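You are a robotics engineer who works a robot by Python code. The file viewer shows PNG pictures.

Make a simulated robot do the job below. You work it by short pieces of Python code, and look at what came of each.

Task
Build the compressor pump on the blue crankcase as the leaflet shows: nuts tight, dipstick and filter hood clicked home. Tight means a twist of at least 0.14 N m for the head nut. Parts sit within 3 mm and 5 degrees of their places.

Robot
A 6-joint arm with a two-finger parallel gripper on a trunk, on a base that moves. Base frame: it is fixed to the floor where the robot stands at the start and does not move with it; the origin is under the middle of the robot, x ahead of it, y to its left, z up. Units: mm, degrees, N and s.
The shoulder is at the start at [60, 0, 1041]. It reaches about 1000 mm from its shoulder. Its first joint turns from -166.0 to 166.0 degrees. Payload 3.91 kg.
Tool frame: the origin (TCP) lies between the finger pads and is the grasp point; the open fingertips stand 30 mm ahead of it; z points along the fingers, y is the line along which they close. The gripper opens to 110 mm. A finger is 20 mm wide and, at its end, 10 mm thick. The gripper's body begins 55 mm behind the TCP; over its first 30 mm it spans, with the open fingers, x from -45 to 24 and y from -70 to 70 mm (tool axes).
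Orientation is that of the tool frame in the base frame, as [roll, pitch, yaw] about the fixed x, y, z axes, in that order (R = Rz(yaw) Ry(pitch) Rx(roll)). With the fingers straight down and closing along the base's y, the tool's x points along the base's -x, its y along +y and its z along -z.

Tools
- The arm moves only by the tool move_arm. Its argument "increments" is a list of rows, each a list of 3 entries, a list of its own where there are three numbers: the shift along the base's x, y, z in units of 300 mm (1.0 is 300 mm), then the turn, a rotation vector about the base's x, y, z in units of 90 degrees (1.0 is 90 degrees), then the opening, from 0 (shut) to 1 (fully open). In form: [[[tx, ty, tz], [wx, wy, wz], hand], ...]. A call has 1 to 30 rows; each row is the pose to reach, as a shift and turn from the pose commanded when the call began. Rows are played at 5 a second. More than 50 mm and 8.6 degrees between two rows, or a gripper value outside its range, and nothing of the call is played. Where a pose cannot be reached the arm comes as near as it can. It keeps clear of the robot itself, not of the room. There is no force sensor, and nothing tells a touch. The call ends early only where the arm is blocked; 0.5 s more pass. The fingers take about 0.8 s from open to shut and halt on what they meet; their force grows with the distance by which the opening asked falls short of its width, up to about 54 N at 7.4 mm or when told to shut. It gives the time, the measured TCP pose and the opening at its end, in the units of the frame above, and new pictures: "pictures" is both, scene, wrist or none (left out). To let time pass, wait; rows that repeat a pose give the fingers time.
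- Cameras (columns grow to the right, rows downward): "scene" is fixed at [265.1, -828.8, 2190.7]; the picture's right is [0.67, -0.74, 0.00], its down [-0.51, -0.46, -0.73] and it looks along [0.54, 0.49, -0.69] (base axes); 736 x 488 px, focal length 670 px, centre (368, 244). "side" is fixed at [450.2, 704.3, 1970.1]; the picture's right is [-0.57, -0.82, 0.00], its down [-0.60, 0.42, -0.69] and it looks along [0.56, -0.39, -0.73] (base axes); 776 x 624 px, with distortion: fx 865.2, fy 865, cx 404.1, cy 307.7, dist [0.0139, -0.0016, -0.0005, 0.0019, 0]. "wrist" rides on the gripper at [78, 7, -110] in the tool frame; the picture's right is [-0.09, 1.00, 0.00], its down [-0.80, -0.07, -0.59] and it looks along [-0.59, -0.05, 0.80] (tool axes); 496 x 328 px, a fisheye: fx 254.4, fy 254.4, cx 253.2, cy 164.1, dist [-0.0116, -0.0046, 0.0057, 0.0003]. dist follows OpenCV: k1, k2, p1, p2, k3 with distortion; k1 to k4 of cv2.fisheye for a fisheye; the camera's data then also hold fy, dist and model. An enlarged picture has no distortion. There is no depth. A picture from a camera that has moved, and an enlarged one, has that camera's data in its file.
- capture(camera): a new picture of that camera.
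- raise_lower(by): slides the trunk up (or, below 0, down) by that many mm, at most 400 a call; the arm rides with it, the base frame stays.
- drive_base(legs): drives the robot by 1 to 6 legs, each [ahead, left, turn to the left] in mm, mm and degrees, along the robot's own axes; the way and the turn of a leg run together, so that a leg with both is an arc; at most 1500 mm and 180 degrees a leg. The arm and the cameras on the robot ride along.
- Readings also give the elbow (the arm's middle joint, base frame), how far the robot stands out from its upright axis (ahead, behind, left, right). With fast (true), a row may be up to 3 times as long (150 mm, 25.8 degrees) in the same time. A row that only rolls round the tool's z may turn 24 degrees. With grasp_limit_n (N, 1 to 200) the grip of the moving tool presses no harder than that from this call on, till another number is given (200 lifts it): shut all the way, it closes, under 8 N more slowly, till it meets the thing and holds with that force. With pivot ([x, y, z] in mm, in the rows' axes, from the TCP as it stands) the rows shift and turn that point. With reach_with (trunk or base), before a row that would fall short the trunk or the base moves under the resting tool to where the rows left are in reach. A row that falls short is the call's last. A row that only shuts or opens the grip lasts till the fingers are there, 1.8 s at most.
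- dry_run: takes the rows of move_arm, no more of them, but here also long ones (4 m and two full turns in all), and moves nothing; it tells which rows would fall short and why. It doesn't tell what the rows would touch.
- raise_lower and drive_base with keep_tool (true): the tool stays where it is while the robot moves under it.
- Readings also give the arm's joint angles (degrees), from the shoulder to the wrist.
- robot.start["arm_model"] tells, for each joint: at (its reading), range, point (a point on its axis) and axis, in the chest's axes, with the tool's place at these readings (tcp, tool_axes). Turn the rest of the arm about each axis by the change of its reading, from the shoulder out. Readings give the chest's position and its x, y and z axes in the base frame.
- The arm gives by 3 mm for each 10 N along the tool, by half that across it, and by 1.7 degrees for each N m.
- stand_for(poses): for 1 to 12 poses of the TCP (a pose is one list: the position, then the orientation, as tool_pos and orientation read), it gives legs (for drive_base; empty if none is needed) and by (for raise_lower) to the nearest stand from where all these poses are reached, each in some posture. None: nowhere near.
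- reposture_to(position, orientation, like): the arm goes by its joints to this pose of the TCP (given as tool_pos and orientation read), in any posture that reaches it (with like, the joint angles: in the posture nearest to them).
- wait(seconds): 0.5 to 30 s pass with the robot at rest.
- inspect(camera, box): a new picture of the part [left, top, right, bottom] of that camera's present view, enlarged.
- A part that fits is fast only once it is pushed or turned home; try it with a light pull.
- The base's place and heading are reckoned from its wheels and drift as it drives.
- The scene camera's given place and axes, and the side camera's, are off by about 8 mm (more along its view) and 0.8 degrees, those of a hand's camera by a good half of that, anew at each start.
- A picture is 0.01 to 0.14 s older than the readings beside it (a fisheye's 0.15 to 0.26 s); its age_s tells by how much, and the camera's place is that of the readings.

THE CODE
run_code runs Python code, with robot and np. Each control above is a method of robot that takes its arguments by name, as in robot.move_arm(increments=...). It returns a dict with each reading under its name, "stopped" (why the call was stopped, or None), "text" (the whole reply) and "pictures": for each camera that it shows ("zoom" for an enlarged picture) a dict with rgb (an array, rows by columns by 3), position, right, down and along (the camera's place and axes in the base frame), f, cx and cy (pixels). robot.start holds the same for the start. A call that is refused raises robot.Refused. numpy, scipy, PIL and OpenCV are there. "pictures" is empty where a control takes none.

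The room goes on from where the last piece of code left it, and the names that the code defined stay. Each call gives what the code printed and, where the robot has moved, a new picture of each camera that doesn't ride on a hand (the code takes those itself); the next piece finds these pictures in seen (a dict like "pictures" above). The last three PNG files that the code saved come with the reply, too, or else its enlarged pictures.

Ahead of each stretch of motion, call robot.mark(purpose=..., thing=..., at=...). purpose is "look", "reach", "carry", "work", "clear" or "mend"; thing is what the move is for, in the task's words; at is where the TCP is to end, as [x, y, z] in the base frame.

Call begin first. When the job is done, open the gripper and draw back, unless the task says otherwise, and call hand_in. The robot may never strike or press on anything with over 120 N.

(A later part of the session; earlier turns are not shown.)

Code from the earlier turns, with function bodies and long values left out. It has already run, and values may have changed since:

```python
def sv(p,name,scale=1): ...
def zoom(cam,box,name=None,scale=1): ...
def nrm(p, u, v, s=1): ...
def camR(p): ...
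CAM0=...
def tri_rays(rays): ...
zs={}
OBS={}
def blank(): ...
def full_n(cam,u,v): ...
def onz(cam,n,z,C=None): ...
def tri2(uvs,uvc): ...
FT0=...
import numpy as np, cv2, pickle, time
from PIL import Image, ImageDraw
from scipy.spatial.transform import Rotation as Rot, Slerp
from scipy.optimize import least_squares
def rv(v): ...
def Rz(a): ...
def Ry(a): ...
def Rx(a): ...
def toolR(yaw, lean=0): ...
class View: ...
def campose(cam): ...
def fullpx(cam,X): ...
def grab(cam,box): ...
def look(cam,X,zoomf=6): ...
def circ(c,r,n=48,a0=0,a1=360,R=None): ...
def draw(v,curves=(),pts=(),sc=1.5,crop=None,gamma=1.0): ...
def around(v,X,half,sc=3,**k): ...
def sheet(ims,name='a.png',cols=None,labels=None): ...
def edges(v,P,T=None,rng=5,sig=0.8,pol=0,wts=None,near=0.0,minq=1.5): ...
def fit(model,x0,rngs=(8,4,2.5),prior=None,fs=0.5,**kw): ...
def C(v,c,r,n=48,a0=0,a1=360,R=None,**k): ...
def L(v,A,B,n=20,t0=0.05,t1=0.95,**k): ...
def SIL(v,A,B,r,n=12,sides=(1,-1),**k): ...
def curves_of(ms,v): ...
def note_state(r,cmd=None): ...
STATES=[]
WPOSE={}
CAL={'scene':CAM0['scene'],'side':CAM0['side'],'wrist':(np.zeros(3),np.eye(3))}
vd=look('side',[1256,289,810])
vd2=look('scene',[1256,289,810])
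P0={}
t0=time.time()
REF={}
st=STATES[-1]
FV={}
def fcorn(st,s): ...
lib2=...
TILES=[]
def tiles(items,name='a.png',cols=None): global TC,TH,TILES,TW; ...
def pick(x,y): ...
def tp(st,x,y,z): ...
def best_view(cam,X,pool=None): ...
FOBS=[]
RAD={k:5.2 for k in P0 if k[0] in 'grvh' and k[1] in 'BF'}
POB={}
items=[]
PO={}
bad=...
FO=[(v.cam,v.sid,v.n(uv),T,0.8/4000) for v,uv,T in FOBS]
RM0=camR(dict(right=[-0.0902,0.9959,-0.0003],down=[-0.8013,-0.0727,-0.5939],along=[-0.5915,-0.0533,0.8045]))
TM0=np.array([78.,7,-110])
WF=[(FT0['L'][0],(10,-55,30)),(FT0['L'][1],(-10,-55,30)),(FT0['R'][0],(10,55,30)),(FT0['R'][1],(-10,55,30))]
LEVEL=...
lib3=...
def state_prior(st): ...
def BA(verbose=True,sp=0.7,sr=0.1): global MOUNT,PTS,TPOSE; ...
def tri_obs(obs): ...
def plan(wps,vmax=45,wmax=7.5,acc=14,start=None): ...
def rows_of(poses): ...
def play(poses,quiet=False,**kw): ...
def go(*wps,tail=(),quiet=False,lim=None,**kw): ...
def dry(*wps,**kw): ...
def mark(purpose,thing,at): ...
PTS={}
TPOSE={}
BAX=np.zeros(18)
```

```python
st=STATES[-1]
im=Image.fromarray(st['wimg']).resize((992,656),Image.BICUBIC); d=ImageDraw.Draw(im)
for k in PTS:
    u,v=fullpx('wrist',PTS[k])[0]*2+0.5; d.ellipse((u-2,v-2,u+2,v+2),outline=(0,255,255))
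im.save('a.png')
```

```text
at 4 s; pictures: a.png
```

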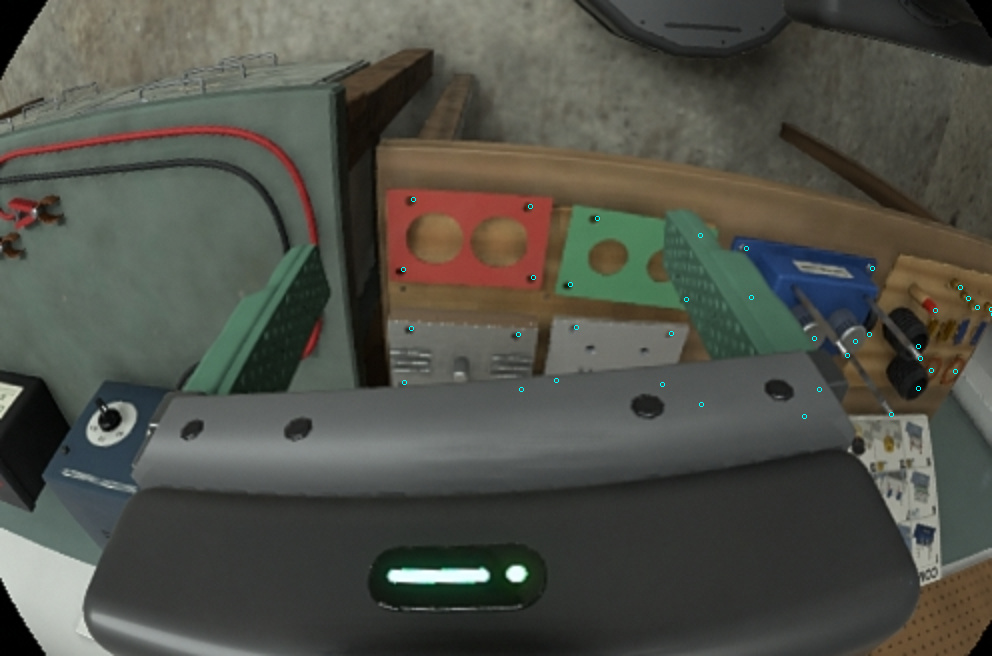

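```python
lib4=r'''
def centre(v,X,r0,rngs=(9,4,2),freer=True,**kw):
    X=np.asarray(X,float)
    m=lambda x:[C(v,[x[0],x[1],X[2]],x[2],40,**kw)]
    x,info=fit(m,[X[0],X[1],r0],rngs=rngs,prior=lambda y:(y[2]-r0)*(0.5 if freer else 10))
    return np.array([x[0],x[1],X[2]]),x[2],info
def coarse(v,X,r0,span=8,step=0.5,sig=1.0):
    """best place of a circle within span mm, by edge strength"""
    img=v.fl(sig); gx=cv2.Sobel(img,cv2.CV_32F,1,0)/8; gy=cv2.Sobel(img,cv2.CV_32F,0,1)/8
    P=circ(X,r0,32);T=circ(X,r0,32,1,361);uv=v.proj(P);t=v.proj(T)-uv;t/=np.linalg.norm(t,axis=1)[:,None]
    g=np.arange(-span,span+.01,step);D=np.array([[a,b,0] for a in g for b in g])
    Q=v.proj((P[None]+D[:,None]).reshape(-1,3)).reshape(len(D),-1,2).astype(np.float32)
    a=cv2.remap(gx,Q[...,0],Q[...,1],cv2.INTER_LINEAR);b=cv2.remap(gy,Q[...,0],Q[...,1],cv2.INTER_LINEAR)
    s=np.sqrt(np.linalg.norm(-a*t[None,:,1,None]+b*t[None,:,0,None],axis=2)).mean(1)
    return np.asarray(X)+D[s.argmax()]
def observe(cam,names,span=6,add=True,sg=0.5,zf=6,name='a.png',cols=10):
    items=[];out={};vs=[]
    for k in names:
        X=PTS[k]; v=None
        for q in vs:
            u,w=q.proj(X)[0]; mg=(RAD[k]+span)*q.f/np.linalg.norm(X-q.pose()[0])*1.2+4
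            if mg<u<q.w-mg and mg<w<q.h-mg: v=q
        if v is None: v=look(cam,X,zf); vs.append(v)
        Y=coarse(v,X,RAD[k],span) if span else X
        Y,r,info=centre(v,Y,RAD[k],rngs=(3,2))
        out[k]=(cam,v.sid,v.n(v.proj(Y)[0]),max(sg/v.f,0.12/np.linalg.norm(X-v.pose()[0])))
        print(k,(Y-X)[:2],round(r,2),round(info['inl'],2),end=' | ')
        h=int(r*v.f/np.linalg.norm(X-v.pose()[0])*1.5)+4
        items.append((v,Y,h,50/h,dict(curves=[circ(Y,r,16)])))
    print()
    if name: tiles(items,name,min(cols,len(items)))
    if add:
        for k,o in out.items(): PO[k]=[q for q in PO[k] if q[:2]!=o[:2]]+[o]
    return out
def drop(k,cam,sid): PO[k]=[q for q in PO[k] if q[:2]!=(cam,sid)]
'''
open('lib.py','a').write(lib4); exec(lib4)
for k in RAD:
    if k[0] in 'grvh' and k[1] in 'BF': RAD[k]=4.7
observe('wrist',['rBL','rBR','rFL','rFR','gBR','gFR','hFL','hFR','vFR','vFL','bFL','bFR'],cols=12)
BA()
for k in ['sBL','sFL','sBR','sFR','dip','dstick','cyl2','nut1','gBL','rFR']: print(k,PTS[k])
```

```text
rBL [ 2.44 -2.29] 4.69 0.97 | rBR [ 2.71 -2.79] 4.7 0.97 | rFL [ 1.92 -2.21] 4.66 0.88 | rFR [ 2.02 -2.4 ] 4.68 0.93 | gBR [ 2.39 -2.23] 4.71 0.93 | gFR [ 1.77 -2.36] 4.71 0.93 | hFL [ 2.88 -2.26] 4.75 1.0 | hFR [ 3.18 -2.79] 4.78 1.0 | vFR [ 3.27 -2.05] 5.04 0.9 | vFL [ 2.67 -1.7 ] 4.9 0.9 | bFL [ 0.88 -3.84] 5.65 1.0 | bFR [ 1.5  -2.22] 5.69 0.97 | 
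cost 21.8 median 0.33 n 98
cams [ -1.76 -12.86  -3.72   1.61   1.15  -7.52  -2.37   4.84  -6.91  11.07   5.5    3.02]
mount [ -5.44   2.79   0.61 -13.91   0.02   3.16]
state 0 [ 0.02  0.03  0.05  0.8   0.44 -0.02]
worst [(('finger', 'scene', 0, (np.float64(10.0), np.float64(55.0), np.float64(30.0))), np.float64(1.9)), (('wfinger', (10, 55, 30)), np.float64(1.8)), (('wfinger', (-10, 55, 30)), np.float64(1.7)), (('finger', 'scene', 0, (np.float64(-10.0), np.float64(55.0), np.float64(30.0))), np.float64(1.5)), (('wfinger', (10, -55, 30)), np.float64(1.4)), (('vFR', 'wrist', 0), np.float64(1.4))]
sd [3.93 3.95 3.49 1.52 2.2  2.97 4.27 3.02 4.03 1.63 2.17 2.98 0.47 0.5  0.47 2.26 2.81 2.59]
sBL [1265.33  143.28  971.17]
sFL [1189.24  145.24  971.18]
sBR [1243.55   16.47  971.15]
sFR [1171.76   39.57  971.17]
dip [1190.22   -3.78  849.73]
dstick [1221.54  286.1   858.32]
cyl2 [1274.38  275.35  863.58]
nut1 [1262.53  493.71  819.79]
gBL [1207.47  -65.5   820.14]
rFR [1073.64 -330.32  820.31]
at 4 s; pictures: a.png
```

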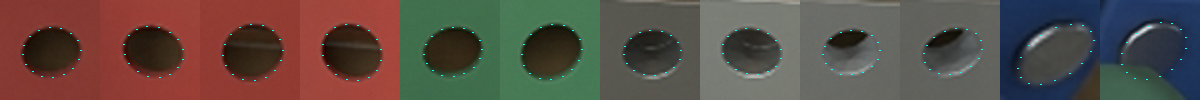

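```python
p,R=state_prior(STATES[0]); print(p,Rot.from_matrix(R).as_euler('xyz',degrees=True))
CMD=dict(p=p.copy(),R=toolR(180.3),g=110.0); STATES[0]['cmd']=dict(CMD)
def at(X,R,T=(0,0,30)): return np.asarray(X,float)-R@np.asarray(T,float)
Rd=toolR(170,25)
ph=at(PTS['dstick']+[0,0,55],Rd)
wps=[dict(p=[1170,255,1090],R=toolR(172,20),g=50,r=150),dict(p=ph,R=Rd,g=34)]
dry(*wps)
mark('reach','dipstick',ph)
go(*wps)
campose('wrist')
def wshow(names=None,name='a.png',sc=2):
    campose('wrist'); st=STATES[-1]
    im=Image.fromarray(st['wimg']).resize((496*sc,328*sc),Image.BICUBIC); d=ImageDraw.Draw(im)
    for k in (names if names is not None else PTS):
        u,v=(fullpx('wrist',PTS[k])[0]+.5)*sc-.5; d.ellipse((u-2,v-2,u+2,v+2),outline=(0,255,255))
    im.save(name)
wshow()
```

```text
[ 982.44 -245.13 1139.35] [ 179.88    0.01 -179.6 ]
18 rows: every row is in reach
sid 1 t 8.8 rows 18 p [1210.4  290.   941.1] p-cmd [1.35 1.7  0.59] rot [0.11 0.08 0.14] g 34.2 q [-27.9, 29.5, 0.0, 121.7, -60.6, 17.2, 95.0] chest z 1040.5
at 9 s; pictures: scene, side, a.png
```

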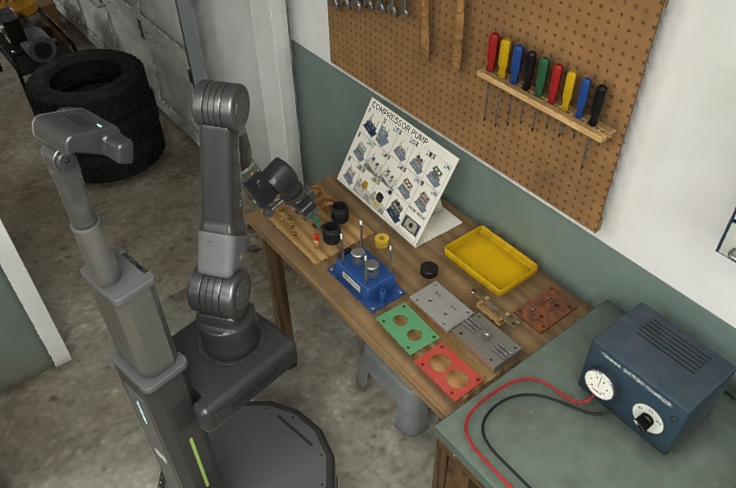

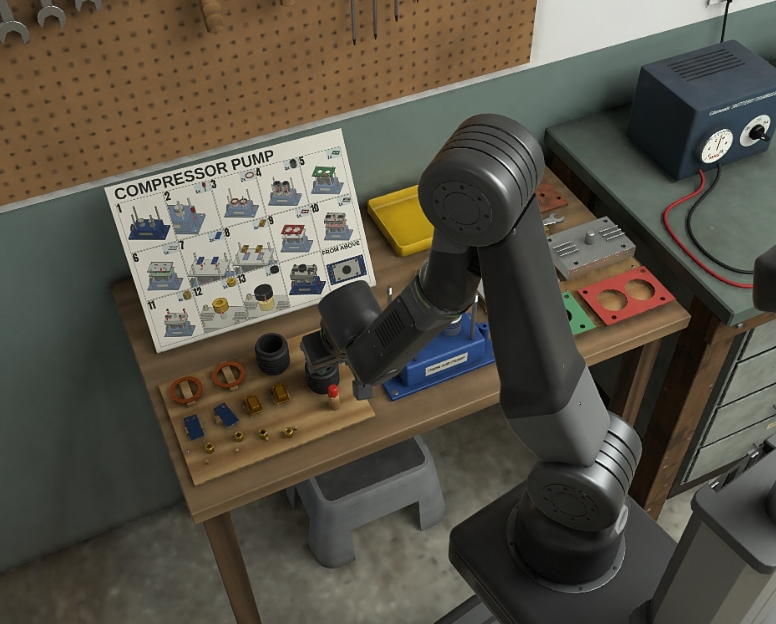

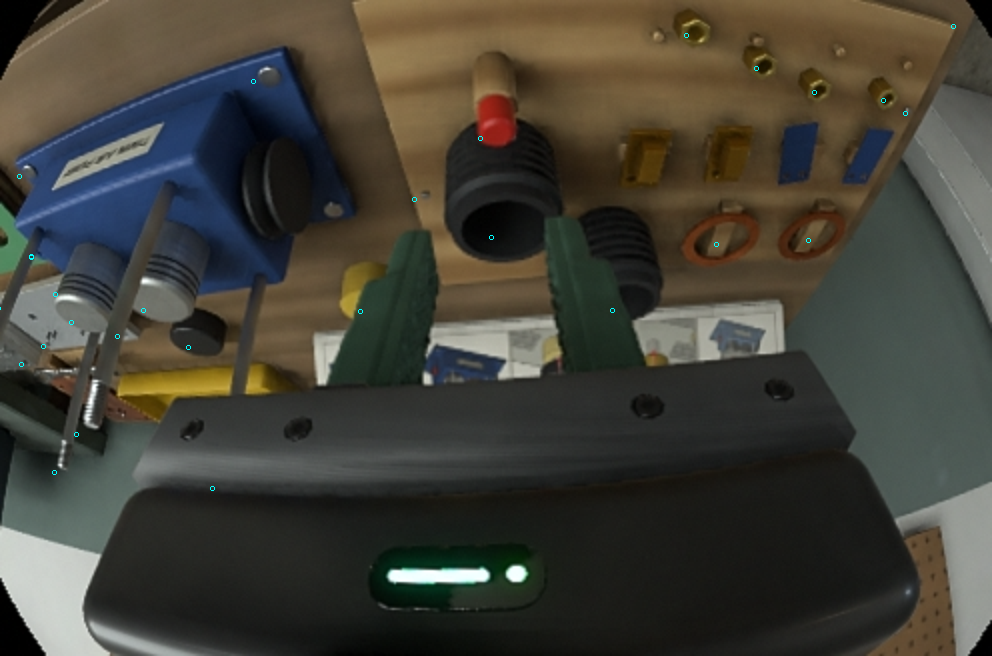

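```python
RAD.update(nut1=4.2,nut2=4.2,nut3=4.2,nut4=4.2,ring1=28.7,ring2=28.7,cyl1=20.3,cyl2=20.3,bFL=5.7,bFR=5.7,dip=3.6,filt=8.7)
o=observe('wrist',['ring1','ring2','cyl2','bFL','bFR'],span=11,add=True,zf=3,name='a.png')
BA(False)
st=STATES[-1]
print(st['g'])
vw=look('wrist',tp(st,0,0,30),4); vs=look('scene',tp(st,0,0,25))
def fc(st,p=None):
    p,R=p or TPOSE.get(len(STATES)-1,(st['p'],st['R']))
    return np.array([p+R@np.array([x,s*st['g']/2,30]) for x in(10,-10) for s in (1,-1)])
tiles([(vw,tp(st,0,0,30),170,2,dict(pts=[fc(st)],gamma=0.6)),(vs,tp(st,0,0,25),85,4,dict(pts=[fc(st)],gamma=0.7))],'b.png')
```

```text
ring1 [-3.3   2.68] 28.2 0.89 | ring2 [-1.19  4.12] 27.33 0.85 | cyl2 [-0.32  4.27] 20.54 0.67 | bFL [1.36 8.23] 5.46 0.98 | bFR [ 1.94 11.96] 5.32 0.94 | 
34.2
at 9 s; pictures: a.png, b.png
```

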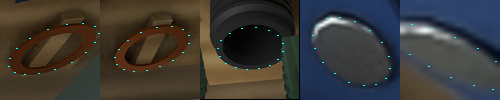

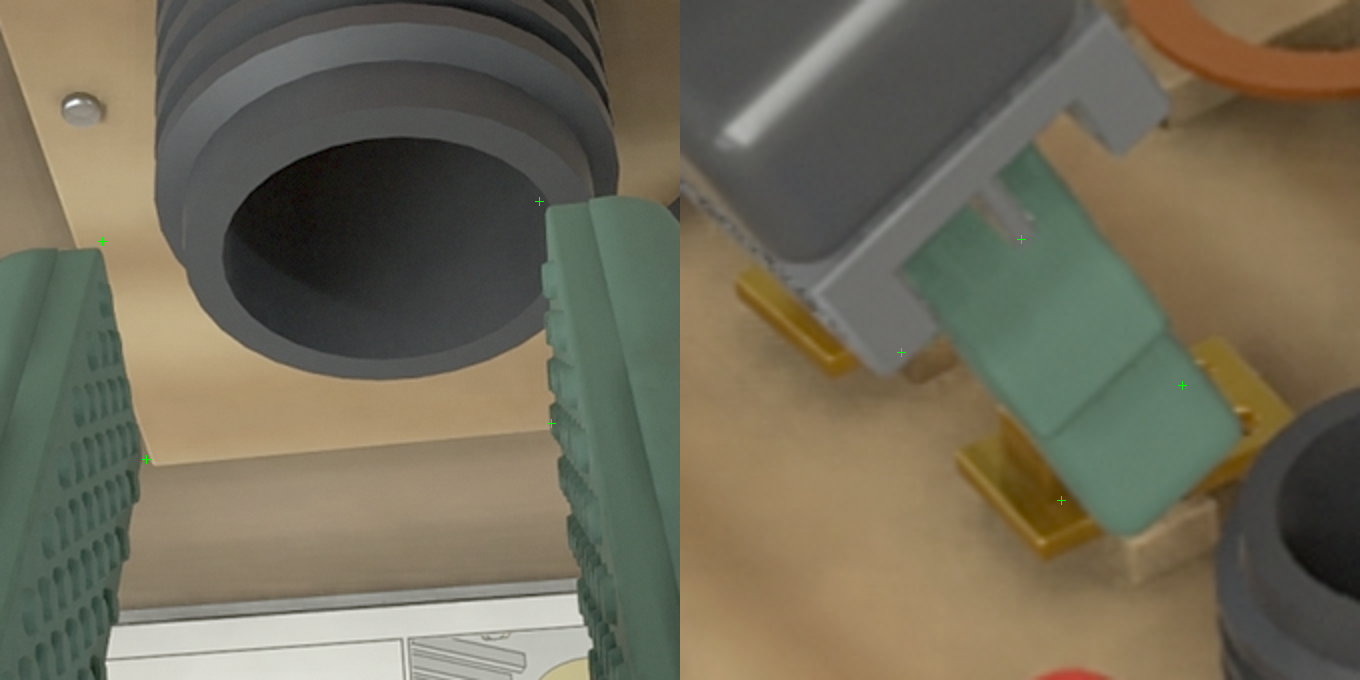

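```python
for k in ['ring1','ring2','cyl2','bFR']: drop(k,'wrist',1)
for nm,X in dict(G1=[1170,-65,820],G2=[1145,-175,820],V1=[1285,-80,826],V2=[1268,-195,826],R1=[1130,-225,820],R2=[1110,-340,820],H1=[1260,-245,846],H2=[1240,-360,846],K1=[1220,135,850],K2=[1195,20,850],K3=[1228,144,965],K4=[1208,28,965],hood=[1365,-25,820],filt=[1365,155,820],L5=[1350,320,850],L1=[1380,440,817],L6=[1250,280,850]).items():
    REF[nm+'b','scene']=look('scene',X)
Wv={}
for nm,X in dict(n12=PTS['nut2'],n34=(PTS['nut3']+PTS['nut4'])/2,reed=[1320,465,815],ret=[1305,372,820],dst=PTS['dstick'],sFL=PTS['sFL'],pL=PTS['pL'],bFL=PTS['bFL']).items():
    Wv[nm]=look('wrist',X,5)
    print(nm,Wv[nm].f,Wv[nm].w,Wv[nm].h)
sheet([draw(v,sc=1,gamma=0.8) for v in Wv.values()],'a.png',3)
```

```text
n12 599.5 496 496
n34 769.1 496 496
reed 680.0 496 496
ret 995.0 496 496
dst 1140.0 496 496
sFL 502.4 496 496
pL 687.7 496 496
bFL 746.4 496 496
at 9 s; pictures: a.png
```

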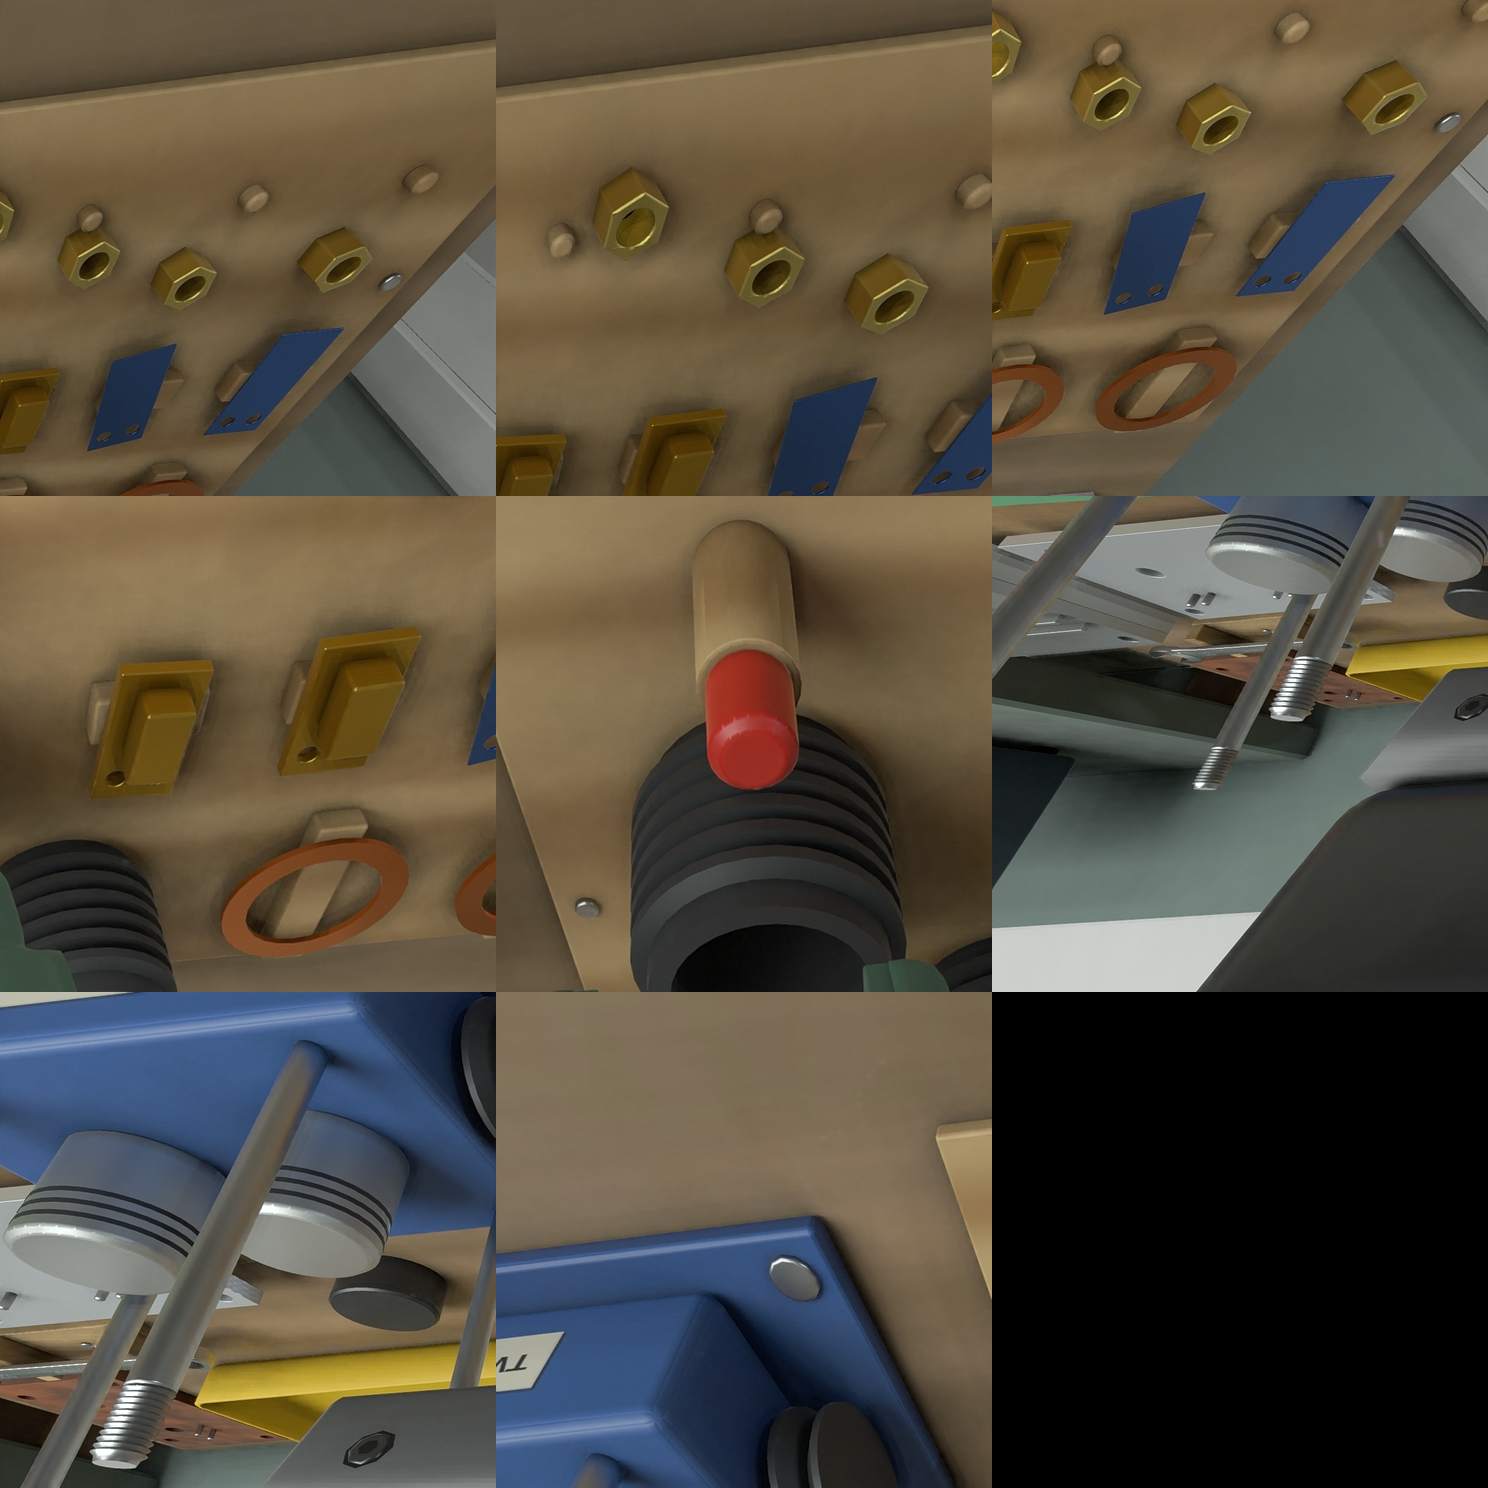

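```python
def addw(k,v,uv,sg=1.0):
    PO.setdefault(k,[]); PO[k]=[q for q in PO[k] if q[:2]!=(v.cam,v.sid) and not (v.cam!='wrist' and q[0]==v.cam)]+[(v.cam,v.sid,v.n(uv),sg/v.f)]
addw('nut1',Wv['n12'],(344,269));addw('nail',Wv['n12'],(392,282))
addw('nut4',Wv['n34'],(139,228));addw('nut3',Wv['n34'],(274,276));addw('nut2',Wv['n34'],(398,305))
addw('dstick',Wv['dst'],(257,263),1.5);addw('nail2',Wv['dst'],(92,413),1.5)
addw('sFL',Wv['sFL'],(299,221),1.5);addw('sBR',Wv['sFL'],(213,290),1.5)
for k,w,s,c in [('e1FL',(402,175),(347,596),(311,209)),('e1FR',(334,183),(438,563),(338,234)),('e1BR',(245,296),(379,411),(431,188)),('e1BL',(303,289),(290,443),(404,164)),
                ('e2FL',(212,192),(603,503),(388,283)),('e2FR',(140,212),(681,458),(426,302)),('e2BR',(112,314),(576,330),(503,244)),('e2BL',(175,298),(497,375),(465,225))]:
    PO[k]=[('side',0,REF['s2'].n(s,1.5),1/4000),('scene',0,REF['c2'].n(c,1.5),1/3400),('wrist',1,Wv['reed'].n(w),0.8/680)]
LEVEL+= [['e1FL','e1FR','e1BR','e1BL','e2FL','e2FR','e2BR','e2BL']]
# finger corners: pad base 0.6 mm behind the nominal face
fx=lambda T:np.array([np.sign(T[0])*9.7,np.sign(T[1])*(abs(T[1])+0.6),30.])
WF=[(n,fx(T)) for n,T in WF]; FO=[(c,s,n,fx(T),sg*1.5) for c,s,n,T,sg in FO]
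for (x,y),T in [((100,249),(10,-17.1,30)),((547,207),(10,17.1,30))]:
    v,uv=pick(x,y); WF.append((v.n(uv),fx(T)))
# sharper scene views of the plates
for k in [k for k in RAD if k[0] in 'grvh' and k[1] in 'BF']+['dip','filt','bFR','bFL']:
    v=best_view('scene',PTS[k],[v for kk,v in REF.items() if kk[0].endswith('b')])
    if v is None: continue
    Y,r,info=centre(v,PTS[k],RAD[k],rngs=(3,2)); addw(k,v,v.proj(Y)[0],0.4)
BA()
for k in ['sBL','sFL','sBR','sFR','dip','dstick','cyl2','nut1','gBL','rFR']: print(k,PTS[k])
blank()
```

```text
cost 27.3 median 0.42 n 134
cams [-6.08 -2.08  5.28  1.03  2.33 -7.47 -8.25 -1.31  5.43 10.91  6.82  3.17]
mount [ -4.89   2.99  -0.96 -13.08   1.62   3.18]
state 0 [ 0.3   0.11 -0.24  1.12 -0.36  0.12]
state 1 [-0.23 -0.09  0.19  0.03  0.64 -0.8 ]
worst [(('e1FR', 'side', 0), np.float64(1.6)), (('vFR', 'wrist', 0), np.float64(1.5)), (('e2FR', 'scene', 0), np.float64(1.4)), (('e2BL', 'side', 0), np.float64(1.3)), (('cyl2', 'scene', 0), np.float64(1.3)), (('gFR', 'wrist', 0), np.float64(1.2))]
sd [2.83 2.23 2.31 1.31 1.88 1.74 2.82 2.14 2.74 1.26 1.8  1.57 0.37 0.34 0.41 1.71 2.3  1.65]
sBL [1268.63  147.63  968.8 ]
sFL [1191.98  149.69  968.78]
sBR [1246.49   19.36  968.79]
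sFR [1174.13   42.76  968.81]
dip [1192.5    -1.02  846.39]
dstick [1224.38  292.06  855.07]
cyl2 [1277.6   281.09  860.01]
nut1 [1265.29  501.96  815.8 ]
gBL [1209.98  -63.53  816.31]
rFR [1074.85 -331.38  816.59]
at 9 s; pictures: z.png
```

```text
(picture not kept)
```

```python
def dev(s=None):
    s=len(STATES)-1 if s is None else s
    c=STATES[s]['cmd']; p,R=TPOSE[s]; print('state',s,'true-cmd',p-c['p'],'rot',Rot.from_matrix(R@c['R'].T).as_rotvec()*57.3)
dev(0);dev(1)
def near_arc(v,c,r,half=75,n=20,far=False,**k):
    d=v.pose()[0]-np.asarray(c); a=np.degrees(np.arctan2(d[1],d[0]))+(180 if far else 0)
    return C(v,c,r,n,a-half,a+half,**k)
X=PTS['dstick']; views=[Wv['dst'],vd,vd2]
def m(x):
    o=[]
    for v in views:
        o+=SIL(v,[x[0],x[1],x[3]+2],[x[0],x[1],X[2]-4],x[2],wts=[1,-1,0]); o.append(near_arc(v,[x[0],x[1],x[3]],x[2],60,wts=[1,-1,0]))
    return o
x,info=fit(m,[X[0],X[1],7.8,X[2]-18],rngs=(10,5,3)); print('cap',x,info['med'],info['inl']); cap=x
ms=m(x); items=[(v,X-[0,0,12],h,240/h,dict(curves=curves_of(ms,v))) for v,h in zip(views,(110,80,60))]
X=PTS['dip']; views=[REF['K2','side'],REF['K2b','scene']]
def m(x):
    o=[]
    for v in views: o+=[C(v,x[:3],x[3],30),C(v,x[:3],x[4],40)]
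    return o
x,info=fit(m,[*X,3.6,10],rngs=(5,3,2)); print('tube',x,info['med'],info['inl']); tube=x
ms=m(x); items+=[(v,X-[0,0,12],h,240/h,dict(curves=curves_of(ms,v))) for v,h in zip(views,(80,60))]
tiles(items,'a.png',3)
```

```text
state 0 true-cmd [ 0.3   0.11 -0.24] rot [ 0.19 -0.03  0.11]
state 1 true-cmd [ 0.88  1.56 -0.03] rot [0.1  0.06 0.14]
cap [1223.87  292.28    7.46  838.76] 0.19855484121180855 0.946969696969697
tube [1192.51   -1.05  846.31    3.61    8.98] 0.19721886340023057 0.9420289855072463
at 9 s; pictures: a.png
```

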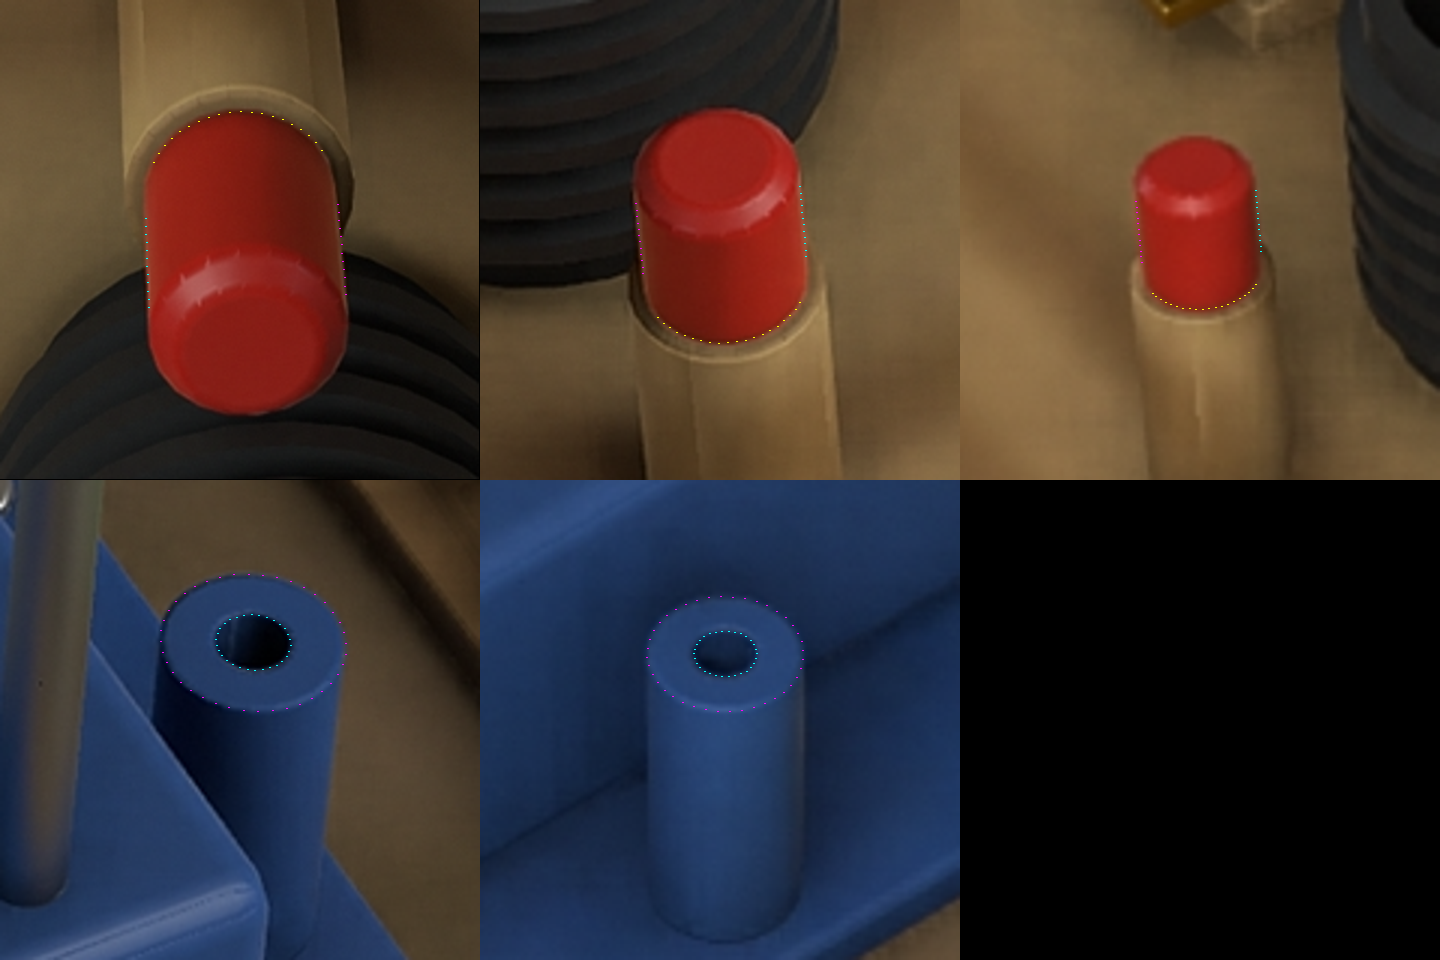

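```python
lib5=r'''
def boxd(Q,lo,hi): 
    return np.linalg.norm(np.maximum(np.maximum(np.array(lo)-Q,Q-np.array(hi)),0),axis=1)
def clear(ps,obst,held=None,g=None):
    out={}
    for p,R,gg in ps:
        gg=max(gg,g or 0)
        for on,(O,rad) in obst.items():
            Q=(O-p)@R; A=Q.copy(); A[:,1]=np.abs(A[:,1])
            B={'finger':np.minimum(boxd(A,[-10,gg/2,8],[10,gg/2+10,30]),boxd(A,[-10,gg/2,-55],[10,gg/2+15,12])),'body':boxd(Q,[-45,-72,-85],[24,72,-55]),'upper':boxd(Q,[-50,-72,-230],[45,72,-85]),'cam':boxd(Q,[40,-18,-160],[115,32,-95])}
            if held is not None: B['held']=boxd(Q,*held)
            for b,d in B.items():
                d=d.min()-rad
                if d<out.get((on,b),1e9): out[on,b]=d
    print('clearance',[(k,round(float(v),1)) for k,v in sorted(out.items(),key=lambda t:t[1])[:5]])
def vline(X,z0,z1,n=30): return np.c_[np.full(n,X[0]),np.full(n,X[1]),np.linspace(z0,z1,n)]
def studs(): return {k:(vline(PTS[k],858,965),4) for k in ('sBL','sBR','sFL','sFR')}
'''
open('lib.py','a').write(lib5); exec(lib5)
OFF=TPOSE[1][0]-STATES[1]['cmd']['p']
TD=np.array([2.0,0,30])
pg=at([cap[0],cap[1],842.8],Rd,TD)-OFF
mark('reach','dipstick',pg)
go(dict(p=pg+[0,0,25],r=15),dict(p=pg,g=28,v=16),tail=[0])
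vw=look('wrist',tp(STATES[-1],0,0,25),4); vs=look('side',PTS['dstick']); vc=look('scene',PTS['dstick'])
tiles([(vw,PTS['dstick']-[0,0,10],200,1.3,dict(gamma=0.8)),(vs,PTS['dstick']-[0,0,10],100,2.6,dict(gamma=0.8)),(vc,PTS['dstick']-[0,0,10],100,2.6,dict(gamma=0.8))],'a.png')
```

```text
sid 2 t 10.8 rows 6 p [1212.6  295.8  871.6] p-cmd [0.31 3.2  0.73] rot [ 0.05 -0.21 -0.16] g 13.3 q [-19.0, 40.6, 0.0, 122.8, -114.9, 13.3, 142.7] chest z 1040.4
at 11 s; pictures: scene, side, a.png
```

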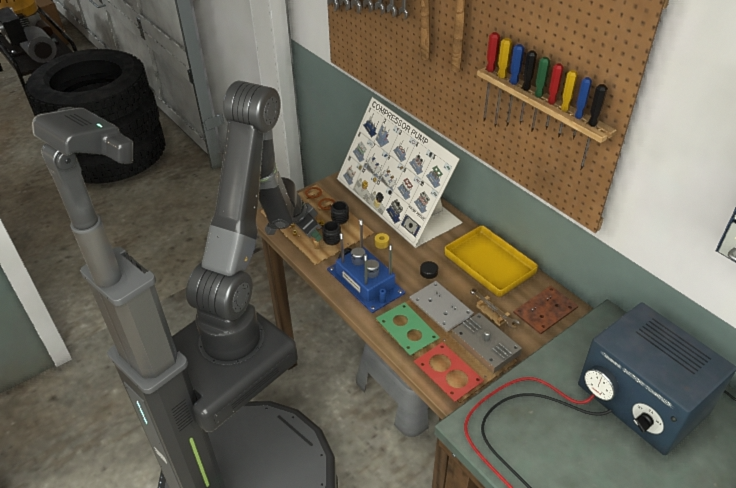

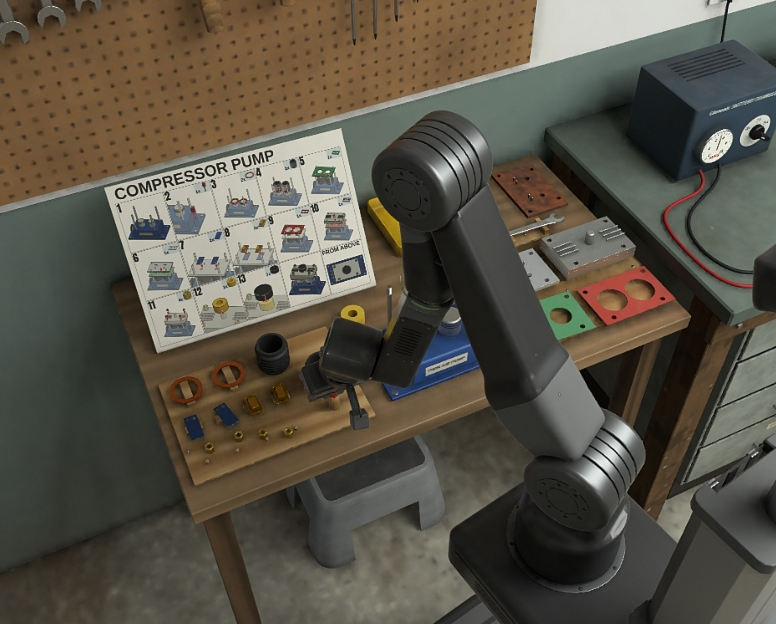

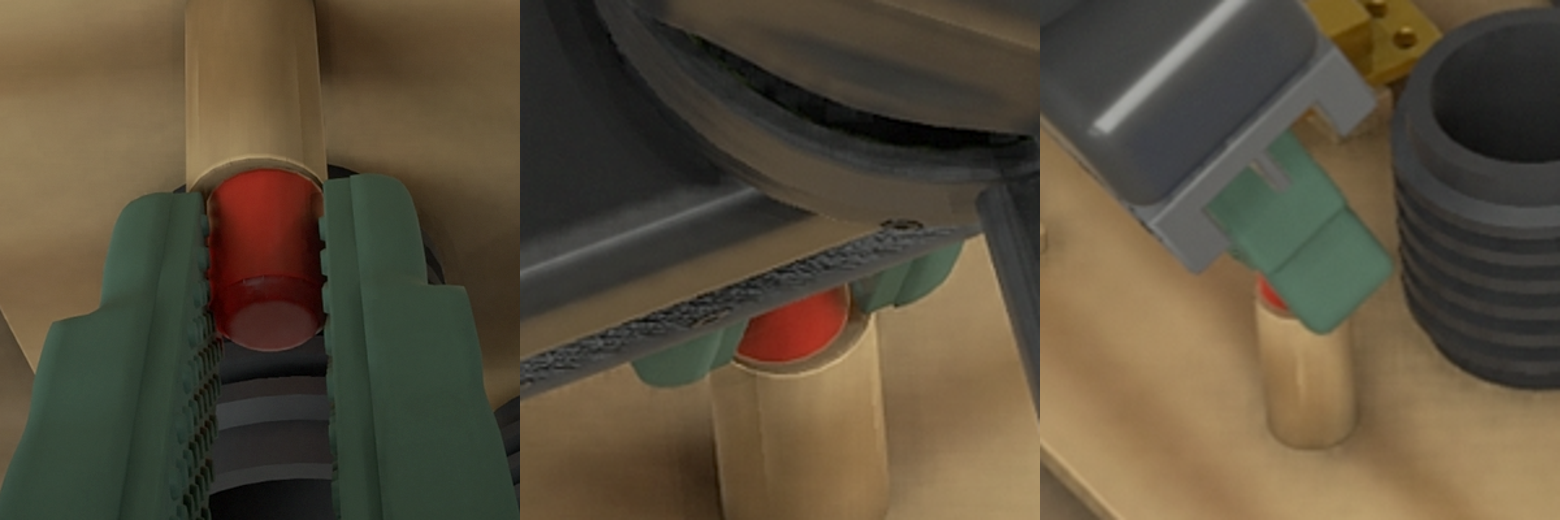

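```python
Ri=toolR(-100,25)
tubeX=tube[:3].copy()
p1=CMD['p']+[0,0,50]
ph=at(tubeX+[0,0,4.3+42],Ri,TD)-OFF
wps=[dict(p=p1+[0,0,20],r=25,v=25),dict(p=[1105,185,975],R=toolR(200,18),r=80),dict(p=[1110,10,965],R=toolR(248,24),r=60),dict(p=ph+[0,0,18],R=Ri,r=15),dict(p=ph,v=20)]
clear(plan(wps),studs(),held=([-10,-8,10],[22,8,68]),g=14)
dry(*wps)
```

```text
clearance [(('sFR', 'held'), 8.9), (('sFR', 'finger'), 23.9), (('sBR', 'body'), 30.7), (('sBR', 'finger'), 34.9), (('sBR', 'held'), 38.4)]
19 rows: every row is in reach
at 11 s; pictures: scene, side
```

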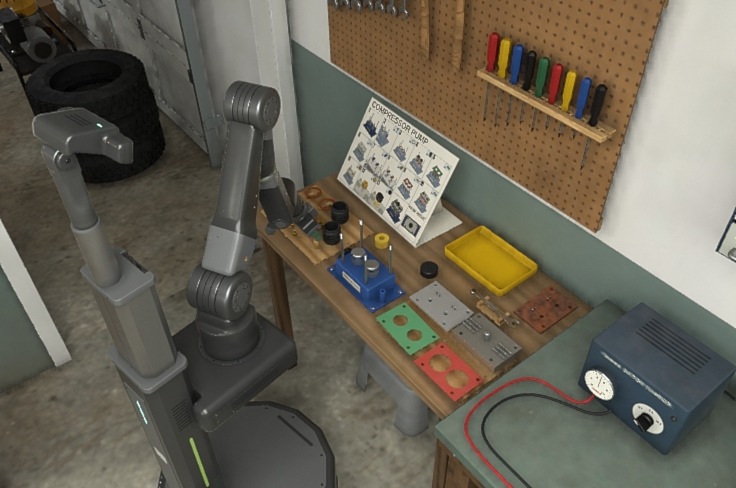

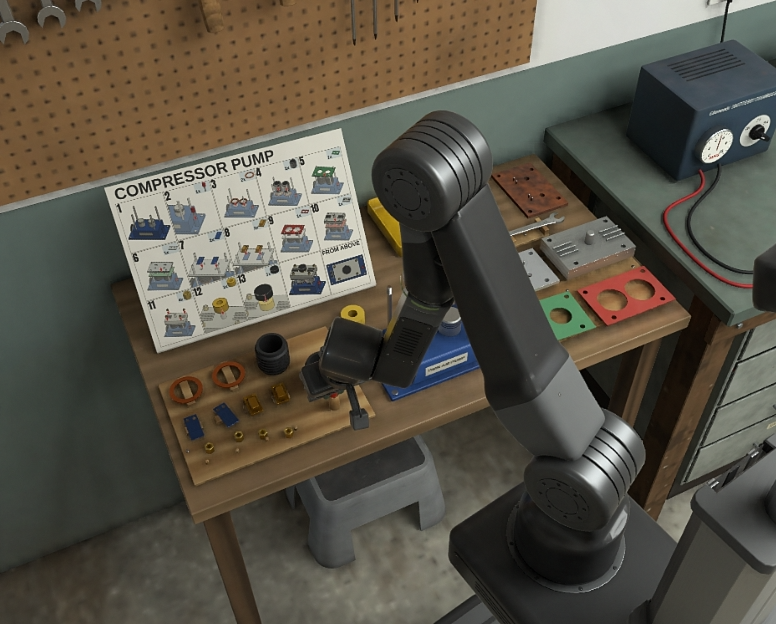

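```python
wps=[dict(p=p1+[0,0,25],r=25,v=22),dict(p=[1105,185,985],R=toolR(200,12),r=80),dict(p=[1110,-35,970],R=toolR(250,23),r=60),dict(p=ph+[0,0,18],R=Ri,r=15),dict(p=ph,v=20)]
clear(plan(wps),studs(),held=([-10,-8,10],[22,8,68]),g=14)
mark('carry','dipstick',ph)
go(*wps)
wshow()
X=tubeX+[0,0,22]
vw=look('wrist',X,4); vs=look('side',X); vc=look('scene',X)
tiles([(vw,X,240,1.2,dict(gamma=0.8,curves=[circ(tubeX,3.6),circ(tubeX,9)])),(vs,X,120,2.4,dict(gamma=0.8)),(vc,X,120,2.4,dict(gamma=0.8))],'b.png')
```

```text
clearance [(('sFR', 'held'), 17.3), (('sFR', 'finger'), 27.8), (('sBR', 'body'), 30.7), (('sBR', 'finger'), 34.9), (('sBR', 'held'), 38.4)]
sid 3 t 16.1 rows 21 p [1191.5  -11.7  921.4] p-cmd [1.75 1.61 0.73] rot [ 0.1  -0.02 -0.1 ] g 13.3 q [28.3, 39.4, 0.0, 91.6, 27.7, 60.2, -124.3] chest z 1042.6
at 16 s; pictures: scene, side, a.png, b.png
```

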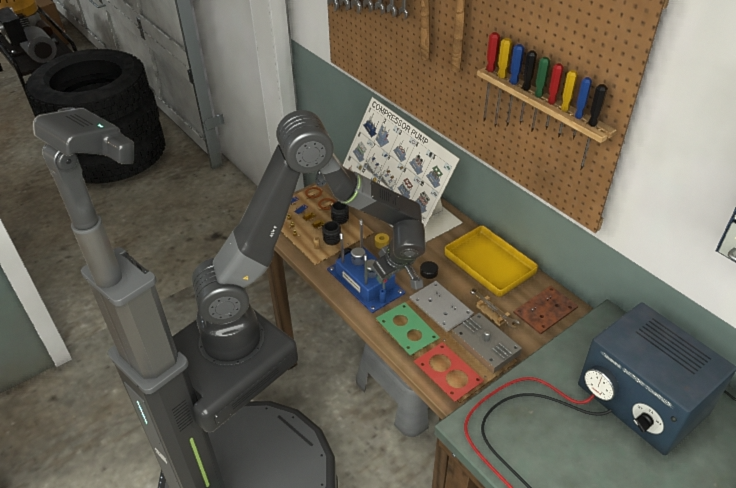

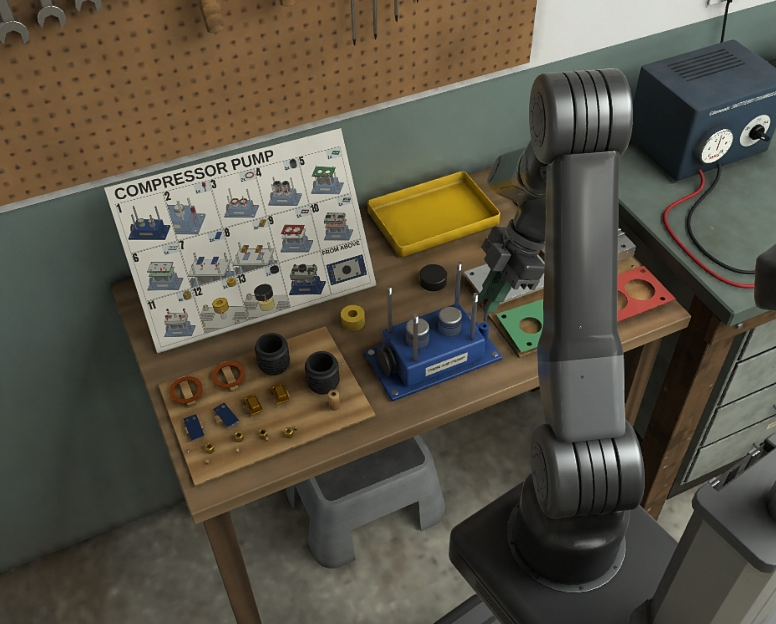

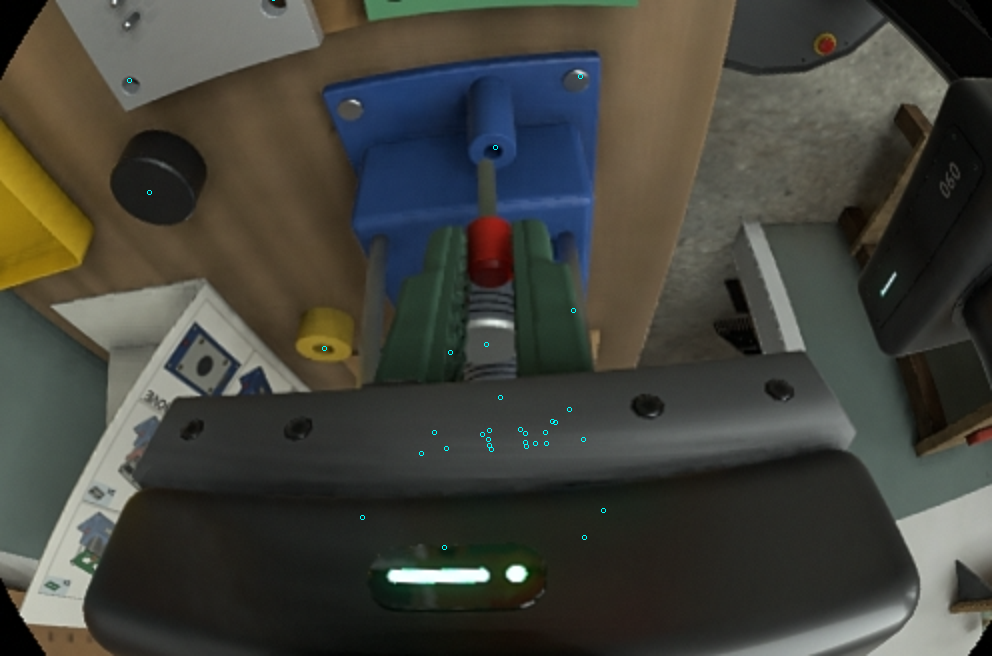

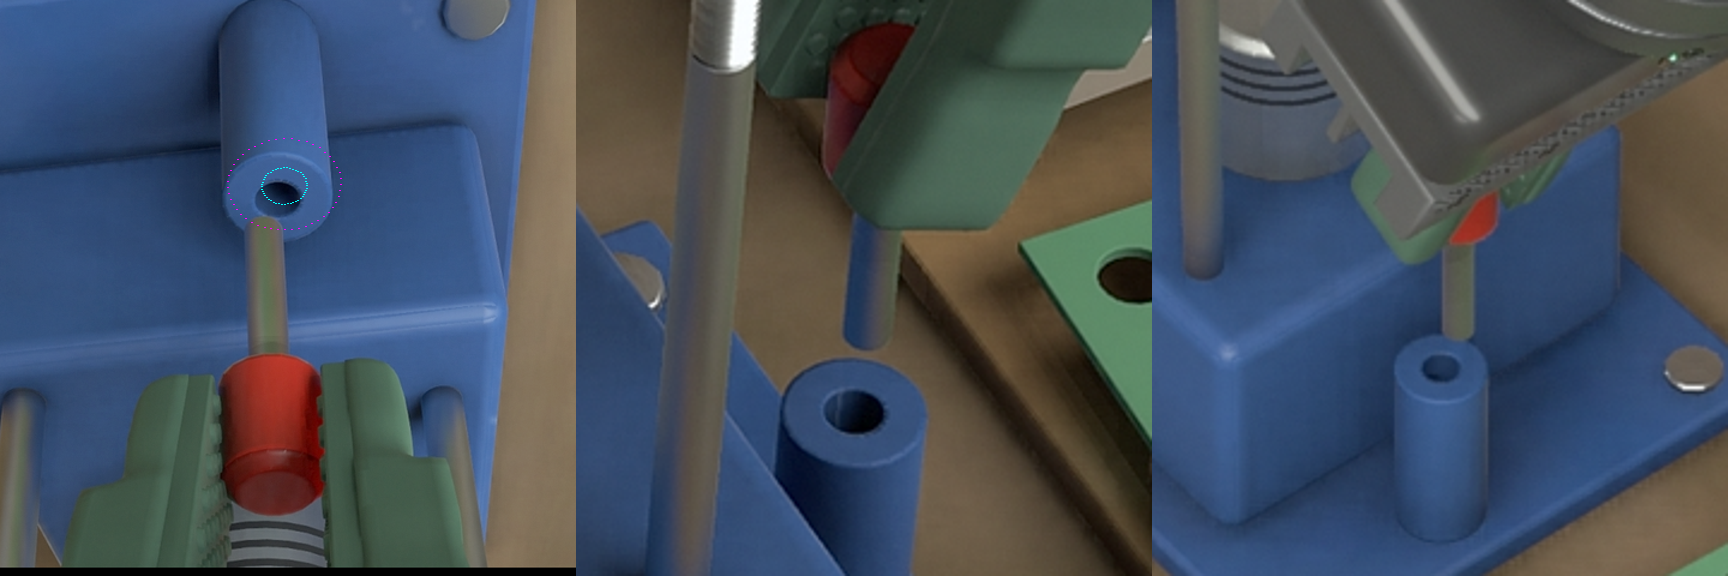

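```python
RAD['bBR']=5.7
v=REF['K2b','scene']; print(PTS['bFR'])
observe('wrist',['dip','bFR','vBL','filt'],span=5,name='a.png')
BA(); dev()
print(PTS['dip'])
views=[vw,vs,vc]
def m(x):
    o=[]
    for v in views: o+=[C(v,x[:3],3.6,30),C(v,x[:3],9,40)]
    return o
tube,info=fit(m,PTS['dip'],rngs=(4,2)); print('tube',tube,info['med'],info['inl'])
def m(x):
    o=[];A=np.array(x[:3]);ax=np.array([x[3]/100,x[4]/100,1])
    for v in views:
        o+=SIL(v,A+ax*2,A+ax*(14 if v is vs else 20),x[5]); o.append(near_arc(v,A,x[5]-0.3,60))
    o+=[near_arc(vw,A+ax*x[6],7.4,50,wts=[1,-1,0])]
    return o
A0=tri_rays([pick(265,228)[0].ray(pick(265,228)[1]) if False else vs.ray(vs.proj(tubeX+[0,0,22])[0]+np.array([868-576-288,333-288])/2.4), vc.ray(vc.proj(tubeX+[0,0,22])[0]+np.array([1459-1152-288,330-288])/2.4)])[0]; print(A0)
x,info=fit(m,[*A0,0,0,3,30],rngs=(6,4,2)); print('rod',x,info['med'],info['inl']); rod=x
ms=m(x); tiles([(v,tubeX+[0,0,22],h,280/h,dict(curves=curves_of(ms,v))) for v,h in zip(views,(150,90,60))],'b.png')
```

```text
[1155.52    2.12  807.81]
dip [1.75 2.25] 3.63 0.95 | bFR [2.26 2.41] 5.68 0.85 | vBL [1.58 3.09] 5.0 0.78 | filt [1.72 2.58] 8.74 1.0 | 
cost 32.9 median 0.42 n 138
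cams [-6.23 -2.06  5.07  1.21  2.24 -6.9  -7.25 -1.39  4.12 11.42  6.6   3.96]
mount [ -4.8    2.88  -1.16 -13.86   1.71   2.7 ]
state 0 [ 0.69  0.8  -0.49  0.76 -0.59  0.27]
state 1 [-0.12  0.52  0.18  0.19  0.58 -0.66]
state 3 [-0.47 -2.08  0.25 -0.3   0.48  0.12]
worst [(('e1FR', 'side', 0), np.float64(1.6)), (('vFR', 'wrist', 0), np.float64(1.6)), (('e2FR', 'scene', 0), np.float64(1.4)), (('e2BL', 'side', 0), np.float64(1.3)), (('cyl2', 'scene', 0), np.float64(1.3)), (('vFL', 'wrist', 0), np.float64(1.3))]
sd [2.52 2.25 2.31 1.26 1.55 1.72 2.63 2.26 2.71 1.11 1.45 1.58 0.31 0.32 0.37 1.5  1.69 1.62]
state 3 true-cmd [ 2.52 -0.68  0.41] rot [ 0.11 -0.07 -0.05]
[1192.53   -0.16  846.52]
tube [1192.54   -0.17  846.48] 0.2321098000780318 0.8877005347593583
[1194.39   -4.03  857.01]
rod [1194.38   -2.86  855.42    0.18    1.45    3.02   31.41] 0.21459846860150605 0.959349593495935
at 16 s; pictures: a.png, b.png
```

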